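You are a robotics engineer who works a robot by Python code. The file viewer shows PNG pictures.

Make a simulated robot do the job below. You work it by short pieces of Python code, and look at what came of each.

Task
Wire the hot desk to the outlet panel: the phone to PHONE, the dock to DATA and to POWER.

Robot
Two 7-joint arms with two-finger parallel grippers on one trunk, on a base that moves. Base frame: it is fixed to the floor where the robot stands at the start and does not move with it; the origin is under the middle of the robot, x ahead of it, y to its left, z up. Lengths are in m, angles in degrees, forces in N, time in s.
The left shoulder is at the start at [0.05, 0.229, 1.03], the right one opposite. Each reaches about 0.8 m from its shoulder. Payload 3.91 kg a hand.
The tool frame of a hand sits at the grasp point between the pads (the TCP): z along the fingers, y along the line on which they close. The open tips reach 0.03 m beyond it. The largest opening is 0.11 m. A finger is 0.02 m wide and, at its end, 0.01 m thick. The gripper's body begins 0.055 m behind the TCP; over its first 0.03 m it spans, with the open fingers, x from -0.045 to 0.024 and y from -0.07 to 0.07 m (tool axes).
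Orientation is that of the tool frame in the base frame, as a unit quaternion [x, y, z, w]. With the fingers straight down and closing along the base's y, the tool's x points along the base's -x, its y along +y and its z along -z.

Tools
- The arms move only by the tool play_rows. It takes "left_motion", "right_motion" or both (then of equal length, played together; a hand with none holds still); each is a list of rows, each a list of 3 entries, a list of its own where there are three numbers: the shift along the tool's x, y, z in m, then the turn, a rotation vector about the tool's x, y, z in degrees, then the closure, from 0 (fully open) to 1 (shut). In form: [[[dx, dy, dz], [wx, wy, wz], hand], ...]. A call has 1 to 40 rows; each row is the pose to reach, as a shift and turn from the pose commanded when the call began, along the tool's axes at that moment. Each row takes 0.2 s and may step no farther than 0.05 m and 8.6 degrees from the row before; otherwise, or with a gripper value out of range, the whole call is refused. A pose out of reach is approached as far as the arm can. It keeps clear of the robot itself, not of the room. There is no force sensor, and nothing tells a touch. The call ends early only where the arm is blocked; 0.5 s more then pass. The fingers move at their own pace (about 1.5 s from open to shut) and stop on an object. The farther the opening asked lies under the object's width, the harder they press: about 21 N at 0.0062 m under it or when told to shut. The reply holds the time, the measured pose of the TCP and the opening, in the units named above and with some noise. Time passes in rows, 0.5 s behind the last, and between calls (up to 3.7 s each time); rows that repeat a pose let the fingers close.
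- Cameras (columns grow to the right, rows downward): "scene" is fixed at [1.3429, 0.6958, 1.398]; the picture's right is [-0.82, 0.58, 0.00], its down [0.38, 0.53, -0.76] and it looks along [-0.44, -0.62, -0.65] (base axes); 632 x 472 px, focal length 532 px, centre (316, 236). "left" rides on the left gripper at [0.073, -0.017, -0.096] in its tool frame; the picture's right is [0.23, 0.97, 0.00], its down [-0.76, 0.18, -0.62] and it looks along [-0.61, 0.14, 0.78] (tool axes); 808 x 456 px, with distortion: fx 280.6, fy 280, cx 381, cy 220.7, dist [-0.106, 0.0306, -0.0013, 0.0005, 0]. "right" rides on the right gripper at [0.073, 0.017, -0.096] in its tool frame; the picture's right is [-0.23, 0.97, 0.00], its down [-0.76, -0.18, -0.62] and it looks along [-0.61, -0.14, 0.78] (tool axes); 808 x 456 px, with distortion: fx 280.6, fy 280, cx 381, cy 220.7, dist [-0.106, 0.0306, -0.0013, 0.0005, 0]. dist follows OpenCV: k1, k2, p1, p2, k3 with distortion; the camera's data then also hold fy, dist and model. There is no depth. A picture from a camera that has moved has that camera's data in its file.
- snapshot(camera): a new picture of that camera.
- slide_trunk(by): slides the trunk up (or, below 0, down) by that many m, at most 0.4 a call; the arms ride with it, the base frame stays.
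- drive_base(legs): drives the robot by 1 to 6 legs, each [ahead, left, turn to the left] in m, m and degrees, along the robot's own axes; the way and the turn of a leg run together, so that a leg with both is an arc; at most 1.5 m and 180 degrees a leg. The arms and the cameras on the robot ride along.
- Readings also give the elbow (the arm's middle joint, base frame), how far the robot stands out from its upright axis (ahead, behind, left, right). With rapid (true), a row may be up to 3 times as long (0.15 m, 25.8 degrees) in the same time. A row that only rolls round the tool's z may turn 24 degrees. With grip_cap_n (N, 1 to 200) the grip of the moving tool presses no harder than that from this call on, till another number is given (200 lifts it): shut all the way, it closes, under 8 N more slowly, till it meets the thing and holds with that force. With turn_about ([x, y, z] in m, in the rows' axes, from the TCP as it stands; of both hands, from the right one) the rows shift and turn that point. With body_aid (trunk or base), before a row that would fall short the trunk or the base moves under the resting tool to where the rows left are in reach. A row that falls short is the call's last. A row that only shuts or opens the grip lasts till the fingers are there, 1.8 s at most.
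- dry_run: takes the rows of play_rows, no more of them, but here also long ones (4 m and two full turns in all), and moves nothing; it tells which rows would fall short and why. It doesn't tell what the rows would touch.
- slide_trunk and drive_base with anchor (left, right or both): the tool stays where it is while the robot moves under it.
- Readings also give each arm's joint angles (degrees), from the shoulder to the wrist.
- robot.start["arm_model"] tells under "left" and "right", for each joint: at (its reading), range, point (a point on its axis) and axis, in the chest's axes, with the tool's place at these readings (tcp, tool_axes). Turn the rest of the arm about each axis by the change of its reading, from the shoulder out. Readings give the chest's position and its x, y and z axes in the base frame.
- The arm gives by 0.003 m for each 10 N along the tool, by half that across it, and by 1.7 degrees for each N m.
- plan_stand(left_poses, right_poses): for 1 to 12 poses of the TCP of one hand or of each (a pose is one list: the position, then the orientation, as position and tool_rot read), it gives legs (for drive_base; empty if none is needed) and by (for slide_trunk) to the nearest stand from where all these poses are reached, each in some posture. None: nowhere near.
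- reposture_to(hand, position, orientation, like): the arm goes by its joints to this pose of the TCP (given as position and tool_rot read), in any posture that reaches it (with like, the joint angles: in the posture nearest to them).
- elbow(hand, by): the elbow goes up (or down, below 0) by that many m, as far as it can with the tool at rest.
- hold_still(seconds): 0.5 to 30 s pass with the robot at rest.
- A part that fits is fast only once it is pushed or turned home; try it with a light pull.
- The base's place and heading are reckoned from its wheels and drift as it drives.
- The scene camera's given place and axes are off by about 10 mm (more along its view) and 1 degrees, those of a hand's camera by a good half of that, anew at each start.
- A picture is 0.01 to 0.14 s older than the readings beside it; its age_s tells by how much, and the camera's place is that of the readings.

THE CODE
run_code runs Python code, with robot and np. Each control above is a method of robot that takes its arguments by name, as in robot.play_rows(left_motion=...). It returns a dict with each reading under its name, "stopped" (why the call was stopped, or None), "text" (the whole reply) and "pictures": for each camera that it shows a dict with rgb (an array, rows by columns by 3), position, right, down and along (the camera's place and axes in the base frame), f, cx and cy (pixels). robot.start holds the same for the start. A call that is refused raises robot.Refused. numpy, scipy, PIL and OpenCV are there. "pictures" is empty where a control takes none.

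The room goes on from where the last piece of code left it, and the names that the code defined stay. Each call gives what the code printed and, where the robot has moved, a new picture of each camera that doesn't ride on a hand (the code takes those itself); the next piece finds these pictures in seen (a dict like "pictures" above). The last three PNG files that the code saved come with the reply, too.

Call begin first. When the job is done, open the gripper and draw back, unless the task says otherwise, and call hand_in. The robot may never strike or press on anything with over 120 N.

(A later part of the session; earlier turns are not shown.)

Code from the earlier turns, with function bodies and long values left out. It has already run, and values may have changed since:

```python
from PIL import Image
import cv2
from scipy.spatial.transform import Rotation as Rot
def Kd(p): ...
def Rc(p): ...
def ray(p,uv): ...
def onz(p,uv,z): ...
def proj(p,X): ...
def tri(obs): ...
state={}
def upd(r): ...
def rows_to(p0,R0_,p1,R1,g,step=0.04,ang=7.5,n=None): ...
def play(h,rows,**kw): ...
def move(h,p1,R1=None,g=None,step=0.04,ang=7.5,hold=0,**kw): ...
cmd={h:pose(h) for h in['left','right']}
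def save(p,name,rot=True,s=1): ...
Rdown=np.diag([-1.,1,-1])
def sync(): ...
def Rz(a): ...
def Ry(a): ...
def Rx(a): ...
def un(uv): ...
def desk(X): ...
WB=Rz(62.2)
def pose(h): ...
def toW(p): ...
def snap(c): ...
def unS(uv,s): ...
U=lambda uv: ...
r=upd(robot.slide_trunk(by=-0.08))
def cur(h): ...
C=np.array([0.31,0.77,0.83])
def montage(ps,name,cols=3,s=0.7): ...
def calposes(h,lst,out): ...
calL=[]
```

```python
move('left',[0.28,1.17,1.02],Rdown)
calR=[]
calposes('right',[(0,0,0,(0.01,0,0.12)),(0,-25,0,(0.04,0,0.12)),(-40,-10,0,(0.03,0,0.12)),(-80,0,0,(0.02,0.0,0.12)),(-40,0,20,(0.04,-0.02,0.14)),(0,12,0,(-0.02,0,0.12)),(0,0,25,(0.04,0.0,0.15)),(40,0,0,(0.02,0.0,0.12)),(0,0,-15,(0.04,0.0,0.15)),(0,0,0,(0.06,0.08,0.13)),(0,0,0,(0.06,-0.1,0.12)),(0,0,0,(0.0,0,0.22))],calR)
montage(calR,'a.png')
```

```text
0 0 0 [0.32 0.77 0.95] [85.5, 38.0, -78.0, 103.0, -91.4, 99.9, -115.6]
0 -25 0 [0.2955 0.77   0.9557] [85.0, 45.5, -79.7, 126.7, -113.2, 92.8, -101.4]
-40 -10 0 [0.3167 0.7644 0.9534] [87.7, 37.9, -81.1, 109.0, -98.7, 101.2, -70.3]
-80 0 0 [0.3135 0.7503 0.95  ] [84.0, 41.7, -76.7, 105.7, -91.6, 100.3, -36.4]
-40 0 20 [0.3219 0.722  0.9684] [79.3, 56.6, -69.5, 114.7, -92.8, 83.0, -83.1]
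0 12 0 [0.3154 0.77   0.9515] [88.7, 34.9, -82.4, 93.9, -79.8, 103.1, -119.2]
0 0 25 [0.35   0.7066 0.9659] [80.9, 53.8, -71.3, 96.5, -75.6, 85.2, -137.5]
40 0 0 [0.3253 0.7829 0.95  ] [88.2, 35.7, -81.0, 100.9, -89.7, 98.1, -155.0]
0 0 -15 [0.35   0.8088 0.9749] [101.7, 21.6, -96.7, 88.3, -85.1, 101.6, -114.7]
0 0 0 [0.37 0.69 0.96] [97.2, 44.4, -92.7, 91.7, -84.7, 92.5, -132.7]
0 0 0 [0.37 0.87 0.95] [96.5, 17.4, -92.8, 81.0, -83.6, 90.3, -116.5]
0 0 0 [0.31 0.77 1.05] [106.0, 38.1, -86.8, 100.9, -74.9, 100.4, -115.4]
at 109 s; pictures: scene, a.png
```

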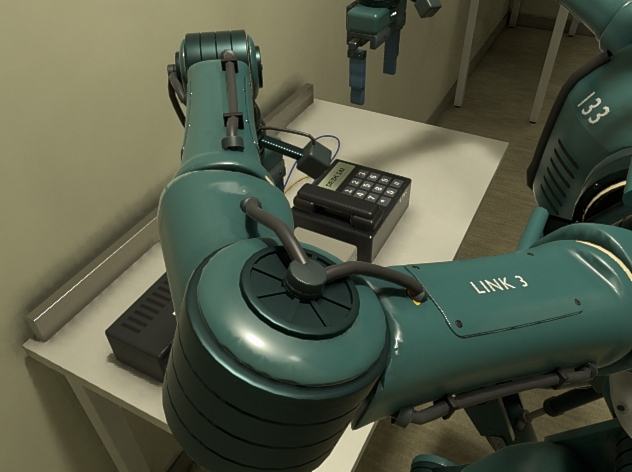

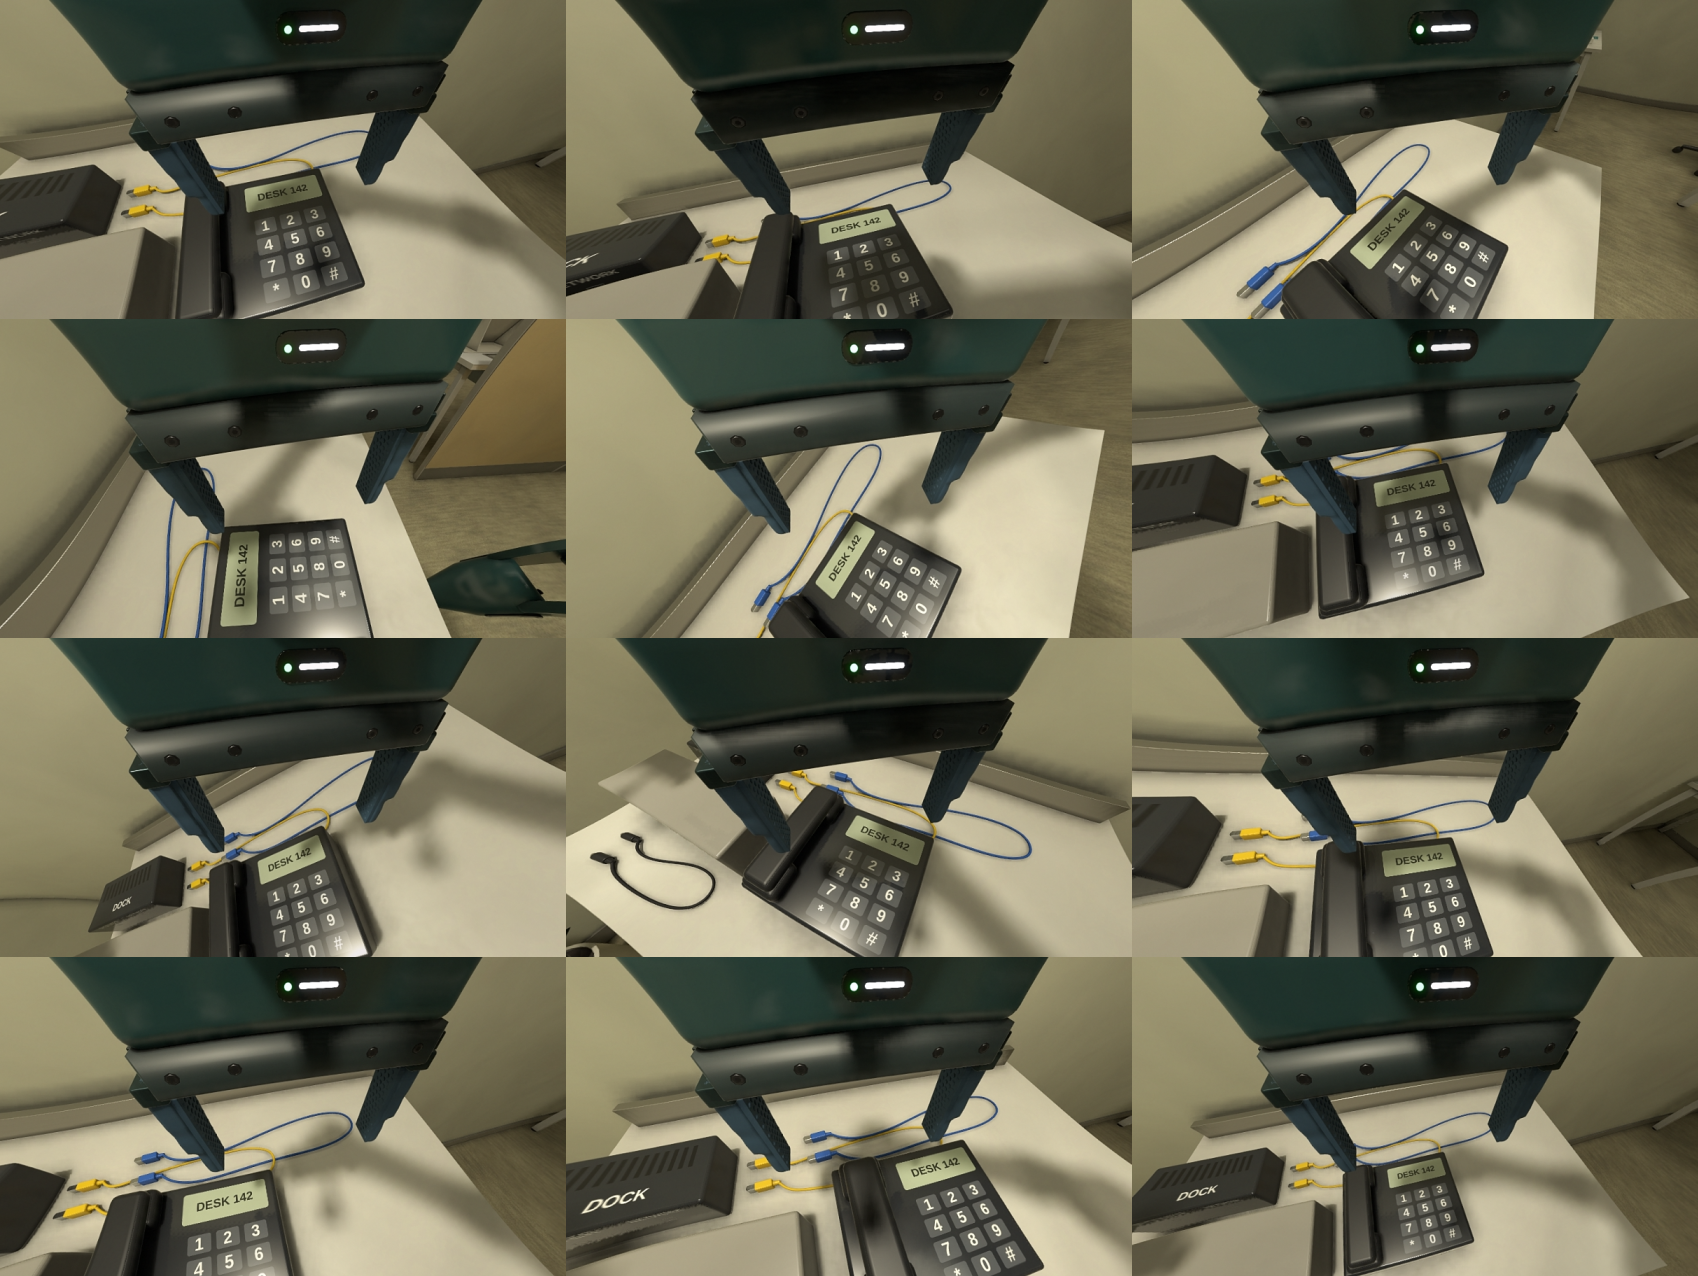

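```python
def fproj(p,X):
    X=np.asarray(X,float); Xc=(X-p['position'])@Rc(p)
    x=Xc[...,0]/Xc[...,2];y=Xc[...,1]/Xc[...,2]
    K,d=Kd(p);r2=x*x+y*y;k=1+d[0]*r2+d[1]*r2*r2+d[4]*r2**3
    xd=x*k+2*d[2]*x*y+d[3]*(r2+2*x*x);yd=y*k+d[2]*(r2+2*y*y)+2*d[3]*x*y
    return np.stack([K[0,0]*xd+K[0,2],K[1,1]*yd+K[1,2]],-1)
def ortho(p,O,a,b,w,h,res,interp=cv2.INTER_CUBIC):
    # O: centre; a: picture right; b: picture down
    nx,ny=int(round(w/res)),int(round(h/res))
    gx,gy=np.meshgrid((np.arange(nx)-nx//2)*res,(np.arange(ny)-ny//2)*res)
    X=np.array(O)+gx[...,None]*np.array(a)+gy[...,None]*np.array(b)
    uv=fproj(p,X).astype(np.float32)
    return cv2.remap(p['rgb'],uv[...,0],uv[...,1],interp)
A_=np.array([0,-1.,0]);B_=np.array([-1.,0,0])
ims=[ortho(p,[0.33,0.77,0.83],A_,B_,0.14,0.18,0.0005) for p in calL+calR]
while len(ims)%6: ims.append(ims[0]*0)
Image.fromarray(np.vstack([np.hstack(ims[i:i+6]) for i in range(0,len(ims),6)])).save('a.png')
Image.fromarray(ortho(calR[9+1],[0.33,0.77,0.83],A_,B_,0.14,0.18,0.0002)).save('b.png')
```

```text
at 109 s; pictures: a.png, b.png
```

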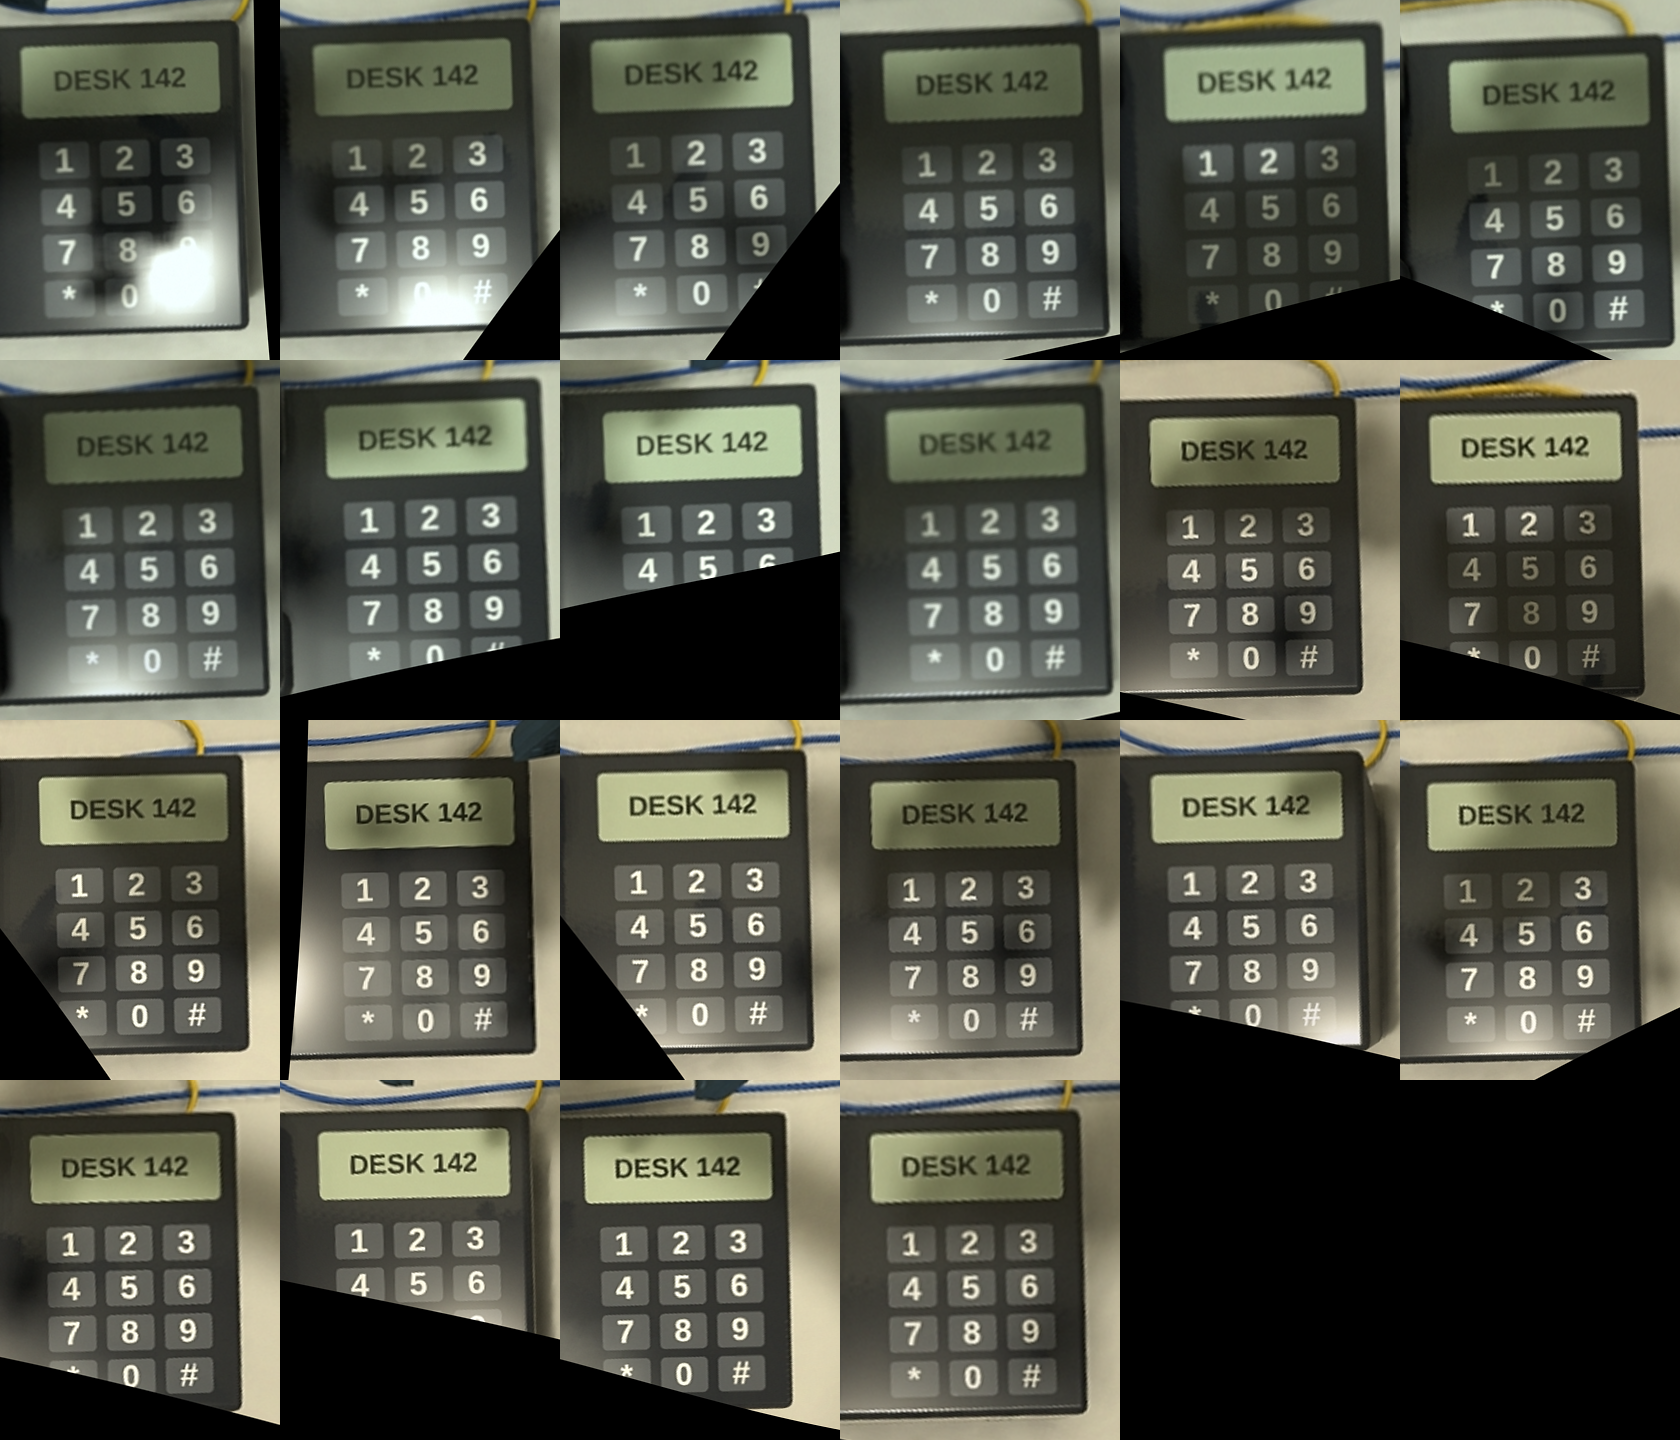

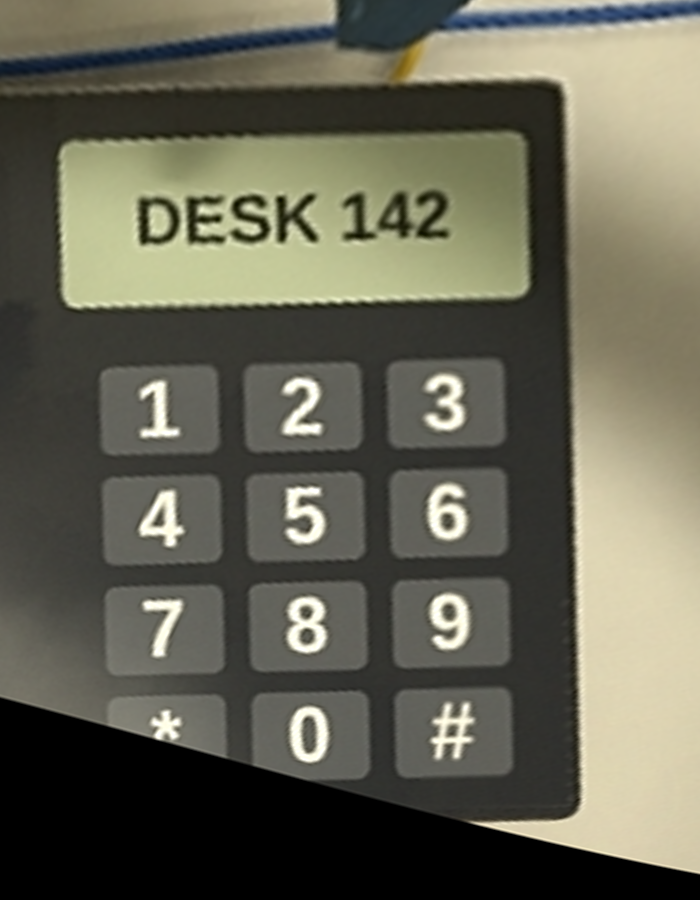

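```python
from scipy.optimize import least_squares
def corr(p,x):
    q=dict(p);R=Rc(p)
    q['position']=p['position']+R@x[:3]
    R2=R@Rot.from_rotvec(x[3:6]).as_matrix()
    q['right'],q['down'],q['along']=R2.T
    return q
def gray(a): return cv2.cvtColor(a,cv2.COLOR_RGB2GRAY).astype(np.float32)
def hp(a,s=8): return cv2.GaussianBlur(a,(0,0),1.2)-cv2.GaussianBlur(a,(0,0),s)
def match(img,t,c,rad):
    h,w=t.shape;x0=max(0,int(c[0]-w//2-rad));y0=max(0,int(c[1]-h//2-rad))
    sub=img[y0:int(c[1]+h//2+rad+1),x0:int(c[0]+w//2+rad+1)]
    m=cv2.matchTemplate(sub,t,cv2.TM_CCOEFF_NORMED);j,i=np.unravel_index(m.argmax(),m.shape)
    if not(0<i<m.shape[1]-1 and 0<j<m.shape[0]-1): return None,0
    dx=0.5*(m[j,i-1]-m[j,i+1])/(m[j,i-1]-2*m[j,i]+m[j,i+1]);dy=0.5*(m[j-1,i]-m[j+1,i])/(m[j-1,i]-2*m[j,i]+m[j+1,i])
    return np.array([x0+i+dx+w//2,y0+j+dy+h//2]),m[j,i]
res=0.00025;Wd,Hd=0.16,0.20
keys=[(158,410),(302,406),(446,402),(161,519),(305,515),(448,511),(163,628),(307,625),(450,621),(309,735),(453,731),(180,220),(420,216)]
keys=[np.round((np.array(k)-[350,450])*0.0002/res+[320,400]).astype(int) for k in keys]
views=calL+calR; isL=[1]*len(calL)+[0]*len(calR)
xs={1:np.zeros(6),0:np.zeros(6)};zpl=0.83
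for it in range(2):
    O=np.array([0.33,0.77,zpl])
    ref=hp(gray(ortho(corr(calR[10],xs[0]),O,A_,B_,Wd,Hd,res)))
    obs=[]
    for vi,p in enumerate(views):
        q=corr(p,xs[isL[vi]]);raw=ortho(q,O,A_,B_,Wd,Hd,res);im=hp(gray(raw))
        for ki,k in enumerate(keys):
            t=ref[k[1]-32:k[1]+33,k[0]-32:k[0]+33]
            c,s=match(im,t,k,45 if it==0 else 12)
            if s>0.8:
                ci=c.astype(int)
                if (raw[ci[1]-32:ci[1]+33,ci[0]-32:ci[0]+33].sum(-1)==0).mean()>0.02: continue
                X=O+(c[0]-320)*res*A_+(c[1]-400)*res*B_
                obs.append((vi,ki,fproj(q,X)))
    P0=np.array([(O+(k[0]-320)*res*A_+(k[1]-400)*res*B_)[:2] for k in keys])
    nv=len(views)
    def f(x,split=False):
        P=np.c_[x[13:13+2*len(keys)].reshape(-1,2),np.full(len(keys),x[12])]
        dv=x[13+2*len(keys):].reshape(nv,6)
        qs=[corr(p,(x[:6] if isL[i] else x[6:12])+dv[i]*[3e-4,3e-4,3e-4,1e-3,1e-3,1e-3]) for i,p in enumerate(views)]
        PP=[fproj(q,P) for q in qs]
        r=np.concatenate([(PP[vi][ki]-uv)/0.15 for vi,ki,uv in obs])
        pri=np.r_[x[:3]/0.005,x[3:6]/0.01,x[6:9]/0.005,x[9:12]/0.01]
        if split: return r,dv
        return np.r_[r,pri,dv.ravel()]
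    sol=least_squares(f,np.r_[xs[1],xs[0],zpl,P0.ravel(),np.zeros(nv*6)],loss='soft_l1',x_scale='jac')
    xs={1:sol.x[:6],0:sol.x[6:12]};zpl=sol.x[12]
    r,dv=f(sol.x,True)
    sd=np.sqrt(np.diag(np.linalg.inv(sol.jac.T@sol.jac)))
    print(len(obs),'rms px',r.std()*0.15,'dv',dv.std(0),'z',zpl);print(xs[1]*1000,xs[0]*1000);print(sd[:13]*1000)
```

```text
184 rms px 0.04044847954644939 dv [1.2556 0.8286 1.2519 0.4615 0.4572 0.4676] z 0.8281468287310277
[ 6.7453 -1.9389 -1.5504  6.2894  3.0074  8.2504] [ -2.1591  -0.0997 -11.594   -0.6305  -0.762   -8.6837]
[0.751  0.8328 0.7926 2.9557 2.967  2.7431 0.4452 0.5674 0.8063 1.2963
 2.0854 2.1045 0.658 ]
270 rms px 0.046245834762289675 dv [1.3564 1.1707 1.6159 0.5448 0.5762 0.4905] z 0.8285346904822146
[ 7.0786 -1.6969 -2.1712  6.8441  2.1519  9.9732] [ -2.2083   0.2378 -12.1843  -0.2825  -2.3209  -7.2111]
[0.4136 0.5146 0.6311 1.4308 1.7867 1.919  0.4046 0.4916 0.6523 1.2887
 1.7568 1.8122 0.527 ]
at 109 s; pictures: none, as the robot has not moved
```

```python
XC={'left':xs[1].copy(),'right':xs[0].copy()}
MN={}
for h,cal in(('left',calL),('right',calR)):
    ts=[c['tool'][1].T@(c['position']-c['tool'][0]) for c in cal]
    Rs=Rot.from_matrix([c['tool'][1].T@Rc(c) for c in cal])
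    MN[h]=(np.mean(ts,0),Rs.mean().as_matrix());print(h,MN[h],np.std(ts,0))
MC={h:(MN[h][0]+MN[h][1]@XC[h][:3],MN[h][1]@Rot.from_rotvec(XC[h][3:]).as_matrix()) for h in MN}
print(MC)
def fix(p,h):
    Rt=Rc(p)@MN[h][1].T; pt=p['position']-Rt@MN[h][0]
    q=corr(p,XC[h]);q['tool']=(pt,Rt);q['hand']=h;return q
def snap(c):
    r=robot.snapshot(camera=c); q=toW(r['pictures'][c])
    return fix(q,c) if c!='scene' else q
def toolcam(p):
    q=dict(p);t,R=MC[p['hand']];q['position']=t;q['right'],q['down'],q['along']=R.T;return q
def view(p,name,box=None,s=2,pts=None,lines=None):
    # box in upright (turned by 180) pixel coords
    im=np.ascontiguousarray(p['rgb'][::-1,::-1])
    if box is None: box=(0,0,808,456)
    x0,y0,x1,y1=box
    im=cv2.resize(im[y0:y1,x0:x1],None,fx=s,fy=s,interpolation=cv2.INTER_CUBIC)
    def T(X):
        uv=np.array([807,455])-fproj(p,X);return (uv-[x0,y0]+0.5)*s-0.5
    if pts is not None:
        for u in T(np.atleast_2d(pts)): cv2.circle(im,tuple(int(round(v*16)) for v in u),32,(255,0,0),-1,cv2.LINE_AA,4)
    for l in lines or []:
        cv2.polylines(im,[np.round(T(l)*16).astype(np.int32)],False,(255,0,0),1,cv2.LINE_AA,4)
    if name: Image.fromarray(im).save(name)
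    return im
cL=[fix(p,'left') for p in calL];cR=[fix(p,'right') for p in calR]
ls=[np.array([[x,s*0.055,z] for x,z in[(-.01,-.04),(-.01,.03),(.01,.03),(.01,-.04)]]) for s in(1,-1)]
view(toolcam(cL[6]),'a.png',(200,100,720,340),3,lines=ls)
view(toolcam(cR[9]),'b.png',(160,100,680,340),3,lines=ls)
```

```text
left (array([ 0.0722, -0.0172, -0.0957]), array([[ 0.2271, -0.7612, -0.6075],
       [ 0.9739,  0.178 ,  0.1409],
       [ 0.0009, -0.6236,  0.7817]])) [0.0007 0.0011 0.0006]
right (array([ 0.0728,  0.0172, -0.0958]), array([[-0.2271, -0.7618, -0.6067],
       [ 0.9739, -0.1778, -0.1413],
       [-0.0003, -0.623 ,  0.7822]])) [0.0008 0.0006 0.0009]
{'left': (array([ 0.0764, -0.0109, -0.0963]), array([[ 0.2207, -0.7675, -0.6018],
       [ 0.9753,  0.1693,  0.1419],
       [-0.007 , -0.6183,  0.7859]])), 'right': (array([ 0.0805,  0.0168, -0.1054]), array([[-0.223 , -0.7632, -0.6064],
       [ 0.9748, -0.1707, -0.1436],
       [ 0.006 , -0.6232,  0.7821]]))}
at 109 s; pictures: a.png, b.png
```

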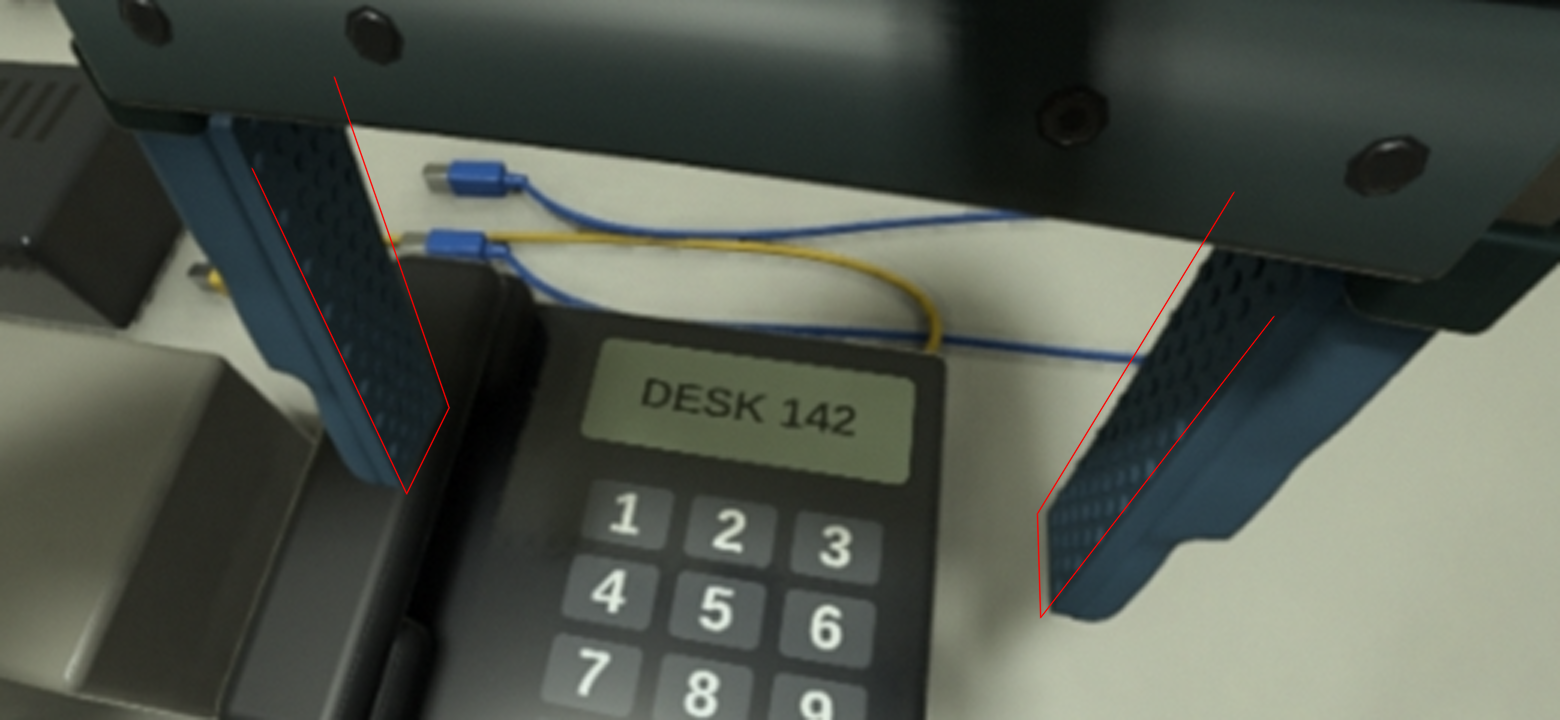

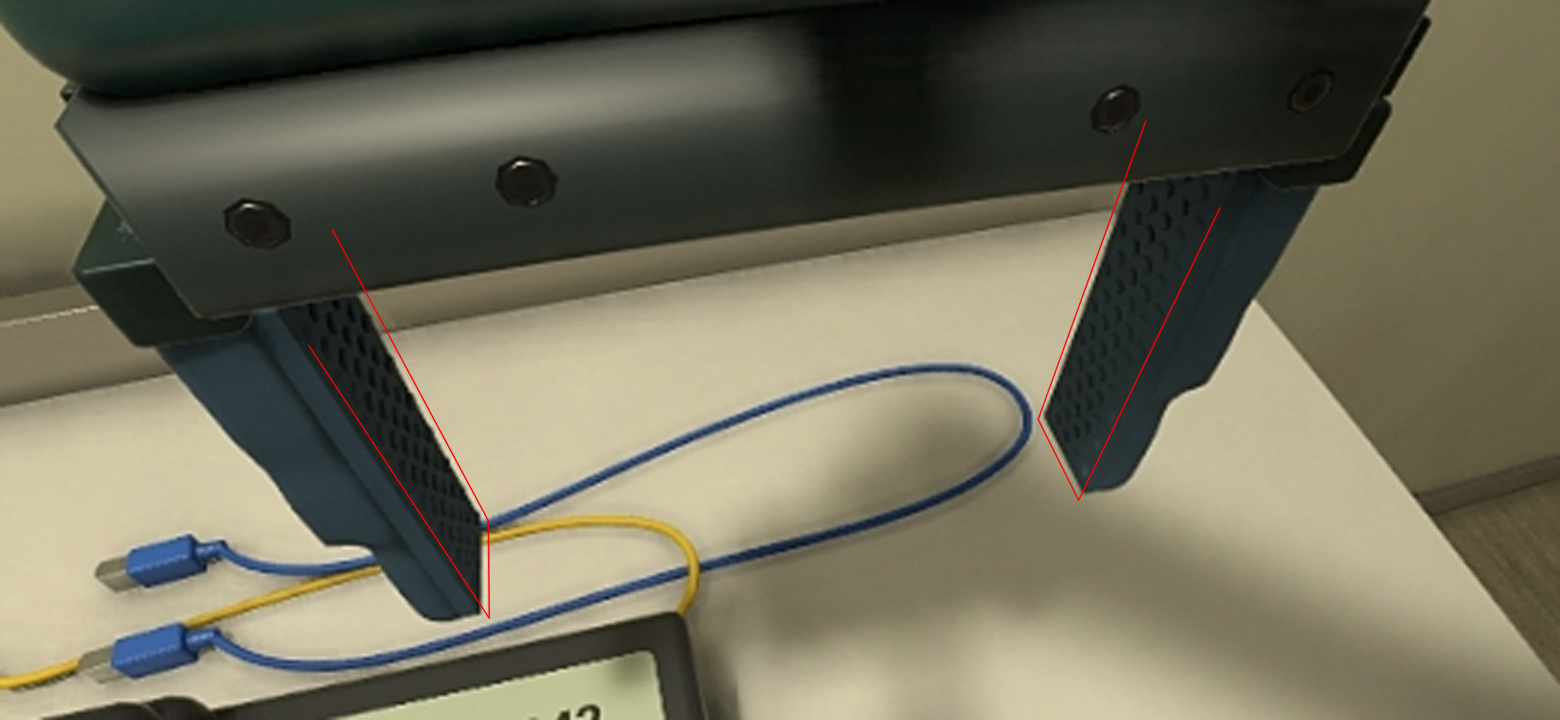

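```python
def dry(h,p,R):
    return robot.dry_run(**{h+'_motion':rows_to(*cmd[h],np.array(p,float),R,0)})['text']
move('right',[0.44,0.74,0.95],Rz(-80)@Rdown,hold=3)
R1_=snap('right');view(R1_,'a.png')
move('right',[0.44,0.84,0.95],Rz(-80)@Rdown,hold=3)
R2_=snap('right')
move('right',[0.22,0.58,1.0],Rdown)
move('left',[0.44,1.0,0.95],Rz(85)@Rdown)
move('left',[0.455,0.97,0.86],Rz(85)@Rdown,hold=3)
L1_=snap('left');view(L1_,'b.png');print(state['left_joint angles'])
```

```text
[96.8, 4.4, -118.7, 52.6, 113.2, -72.6, 128.0]
at 120 s; pictures: scene, a.png, b.png
```

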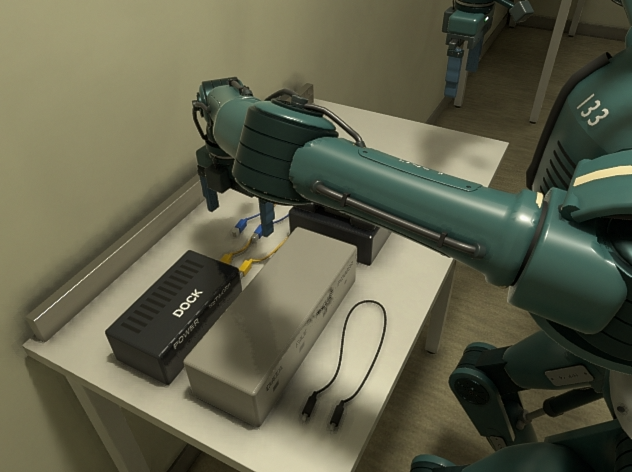

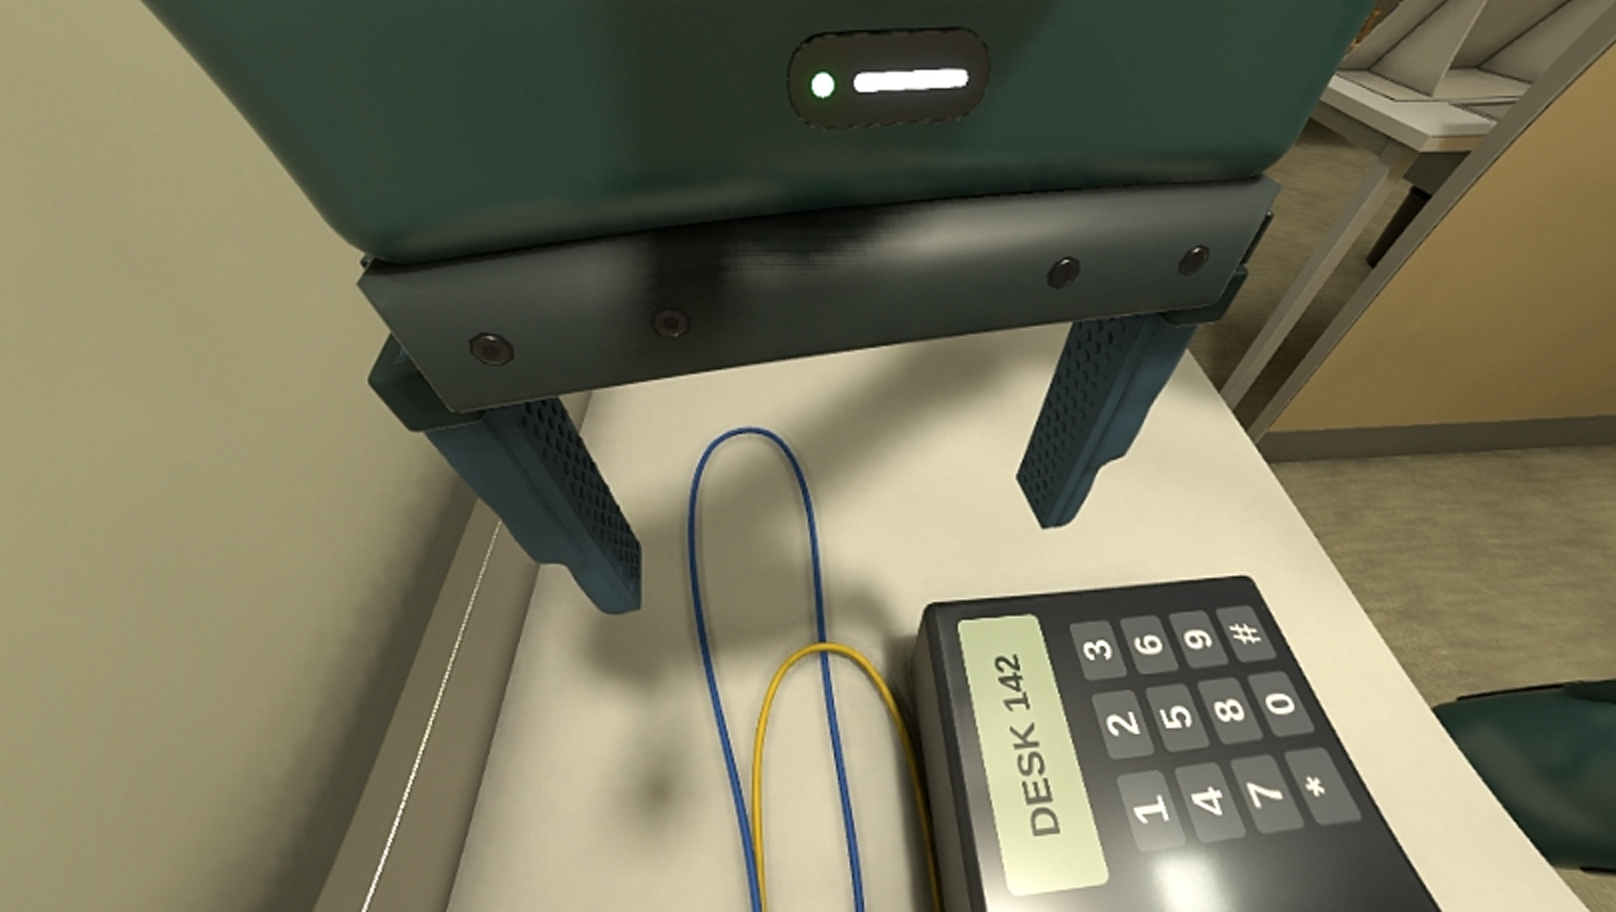

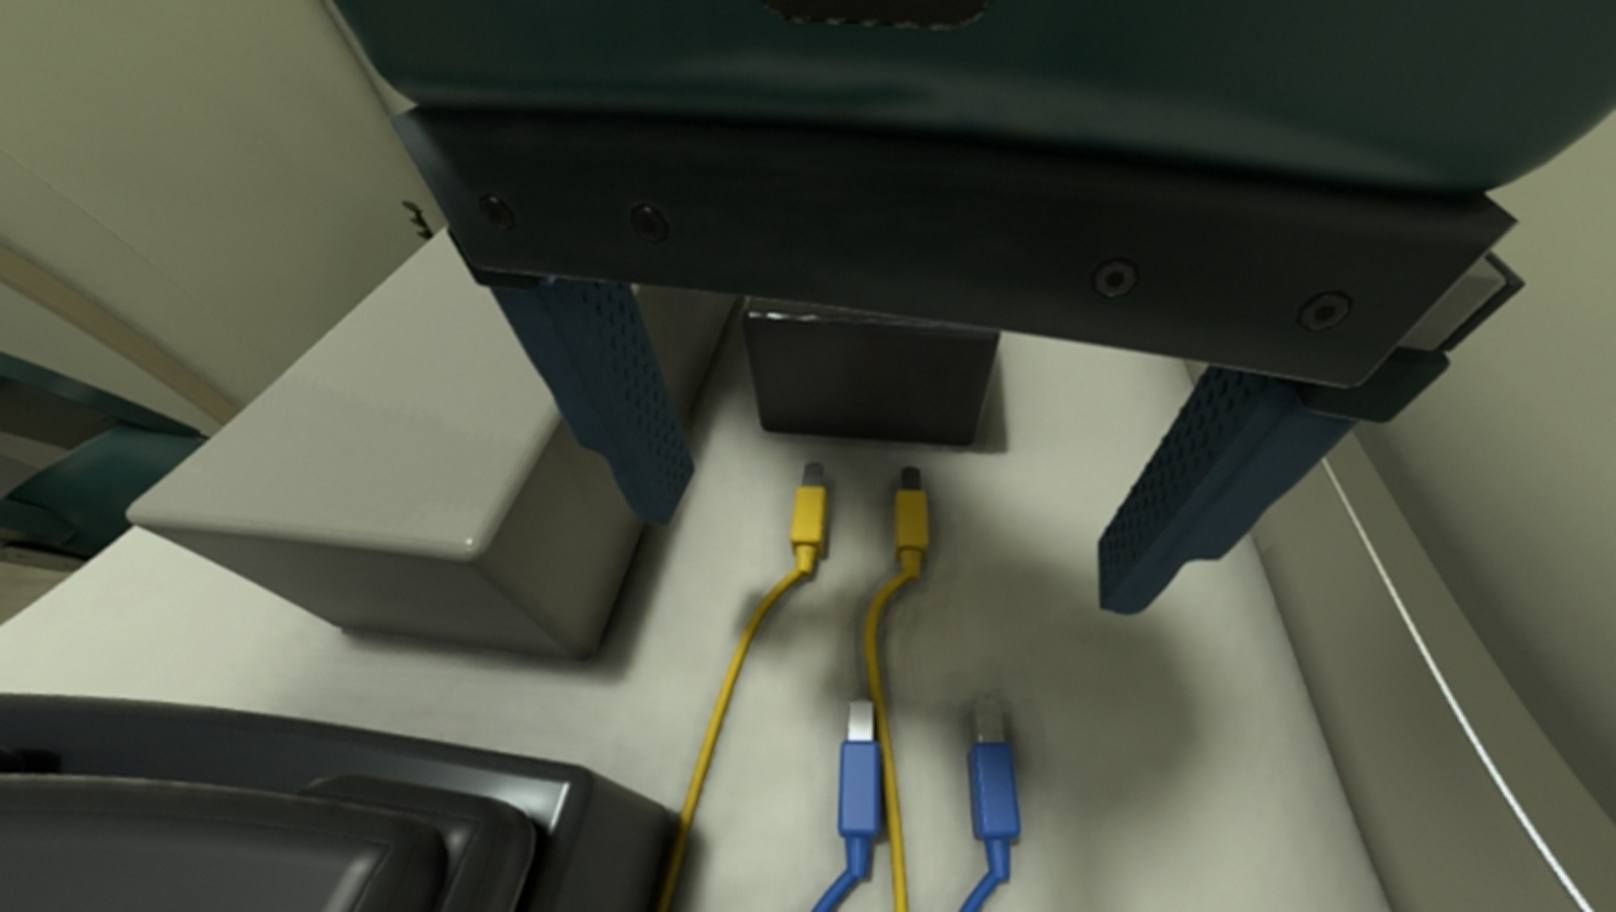

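```python
def grid(im,O,a,b,res,step=0.01,axes=None,col=(255,0,0)):
    im=im.copy();ny,nx=im.shape[:2]
    ia=int(np.argmax(np.abs(a)));ib=int(np.argmax(np.abs(b)))
    for ax,vec,n,hor in((ia,a,nx,True),(ib,b,ny,False)):
        lo,hi=sorted([O[ax]-n//2*res*vec[ax],O[ax]+n//2*res*vec[ax]])
        for v in np.arange(np.ceil(lo/step),np.floor(hi/step)+1)*step:
            k=int(round((v-O[ax])/vec[ax]/res+n//2))
            if hor:
                cv2.line(im,(k,0),(k,10),col,1);cv2.putText(im,'%d'%round(v*1000),(k-14,24),0,0.4,col,1,cv2.LINE_AA)
            else:
                cv2.line(im,(0,k),(10,k),col,1);cv2.putText(im,'%d'%round(v*1000),(12,k+4),0,0.4,col,1,cv2.LINE_AA)
    return im
def top(p,O,w,h,res=0.0002,step=0.01):
    return grid(ortho(p,O,A_,B_,w,h,res),O,A_,B_,res,step)
move('left',[0.455,1.05,0.88],Rz(85)@Rdown,hold=3)
L2_=snap('left')
move('left',[0.50,0.96,0.92],Rz(0)@Rdown,hold=3)
L3_=snap('left');view(L3_,'b.png')
O=[0.455,0.955,0.772]
Image.fromarray(np.vstack([top(p,O,0.2,0.09,0.0002) for p in(L1_,L2_,L3_)])).save('a.png')
```

```text
at 125 s; pictures: scene, b.png, a.png
```

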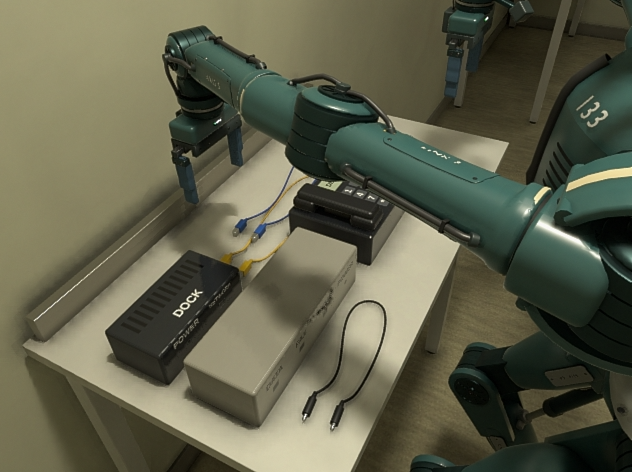

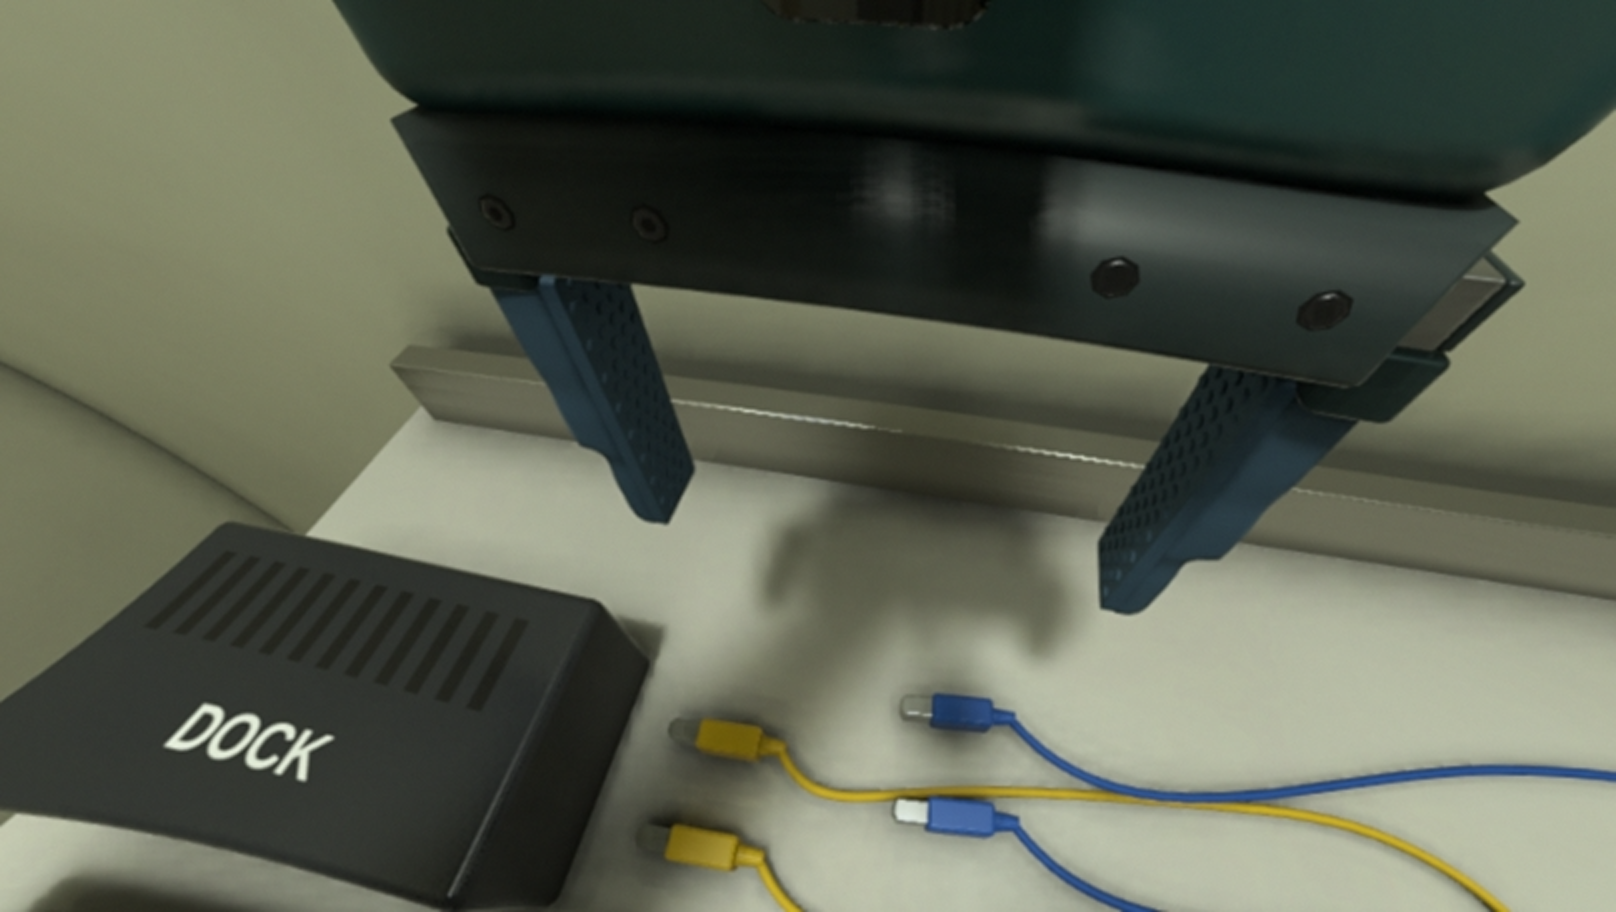

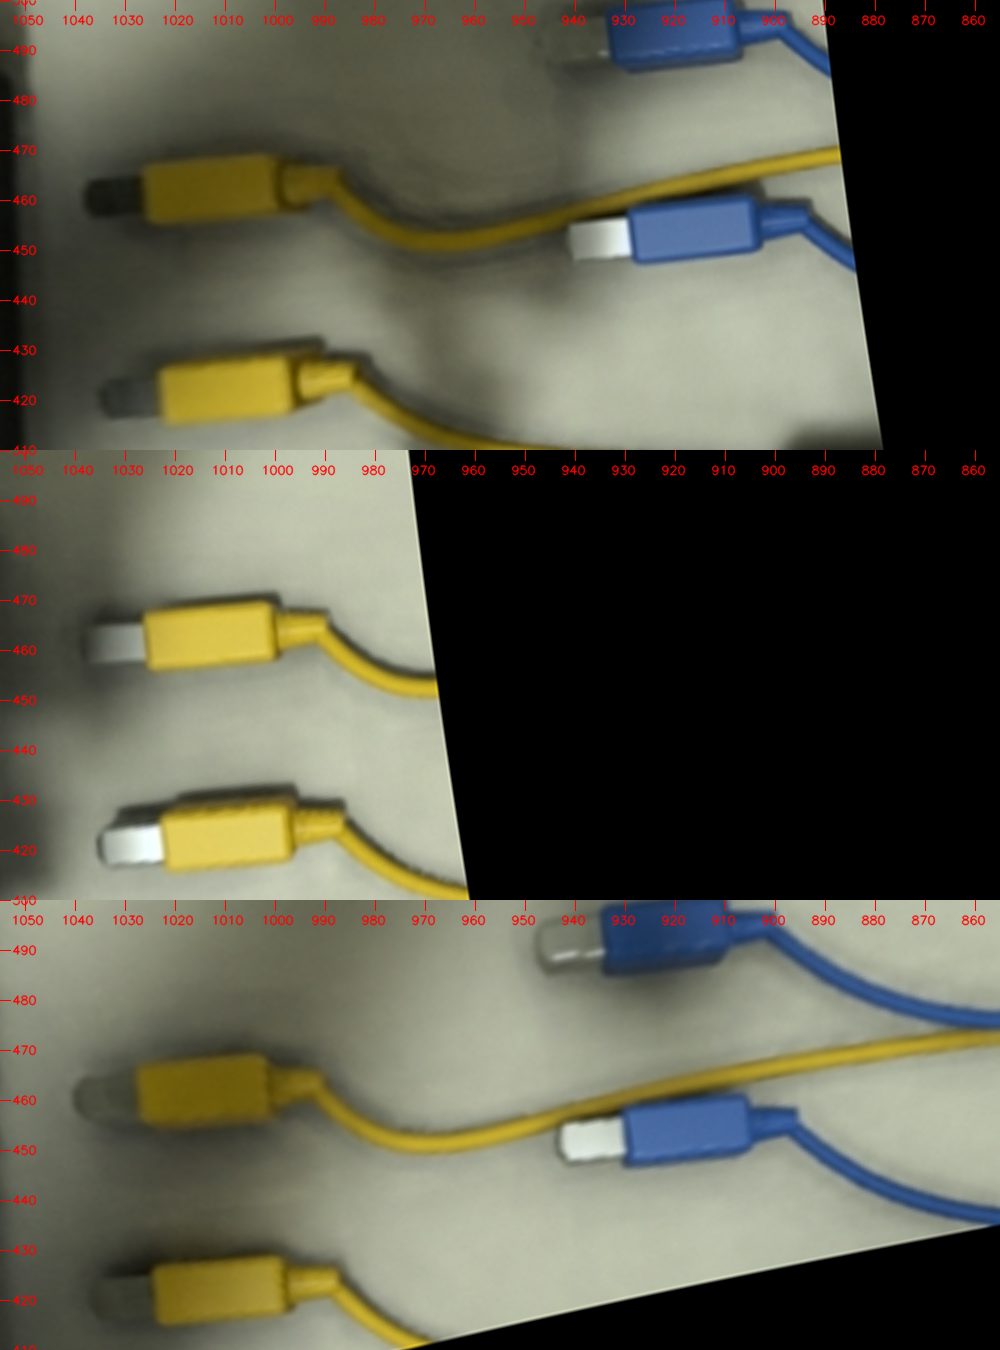

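```python
move('left',[0.45,1.15,0.95],Rz(0)@Rdown,hold=3)
D1=snap('left')
move('left',[0.33,1.15,0.95],Rz(0)@Rdown,hold=3)
D2=snap('left')
move('left',[0.44,1.15,0.96],Rz(90)@Rdown,hold=3)
D3=snap('left');view(D3,'b.png');print(state['left_joint angles'])
O=[0.43,1.14,0.826]
Image.fromarray(np.vstack([top(p,O,0.26,0.18,0.0004) for p in(D1,D2,D3)])).save('a.png')
print(onz(L3_,U((436,419)),0.76),onz(L3_,U((1100,519)),0.76))
```

```text
[111.7, 31.1, -120.6, 70.0, 114.3, -79.6, 121.7]
[0.6019 1.2806 0.76  ] [0.6145 0.8566 0.76  ]
at 131 s; pictures: scene, b.png, a.png
```

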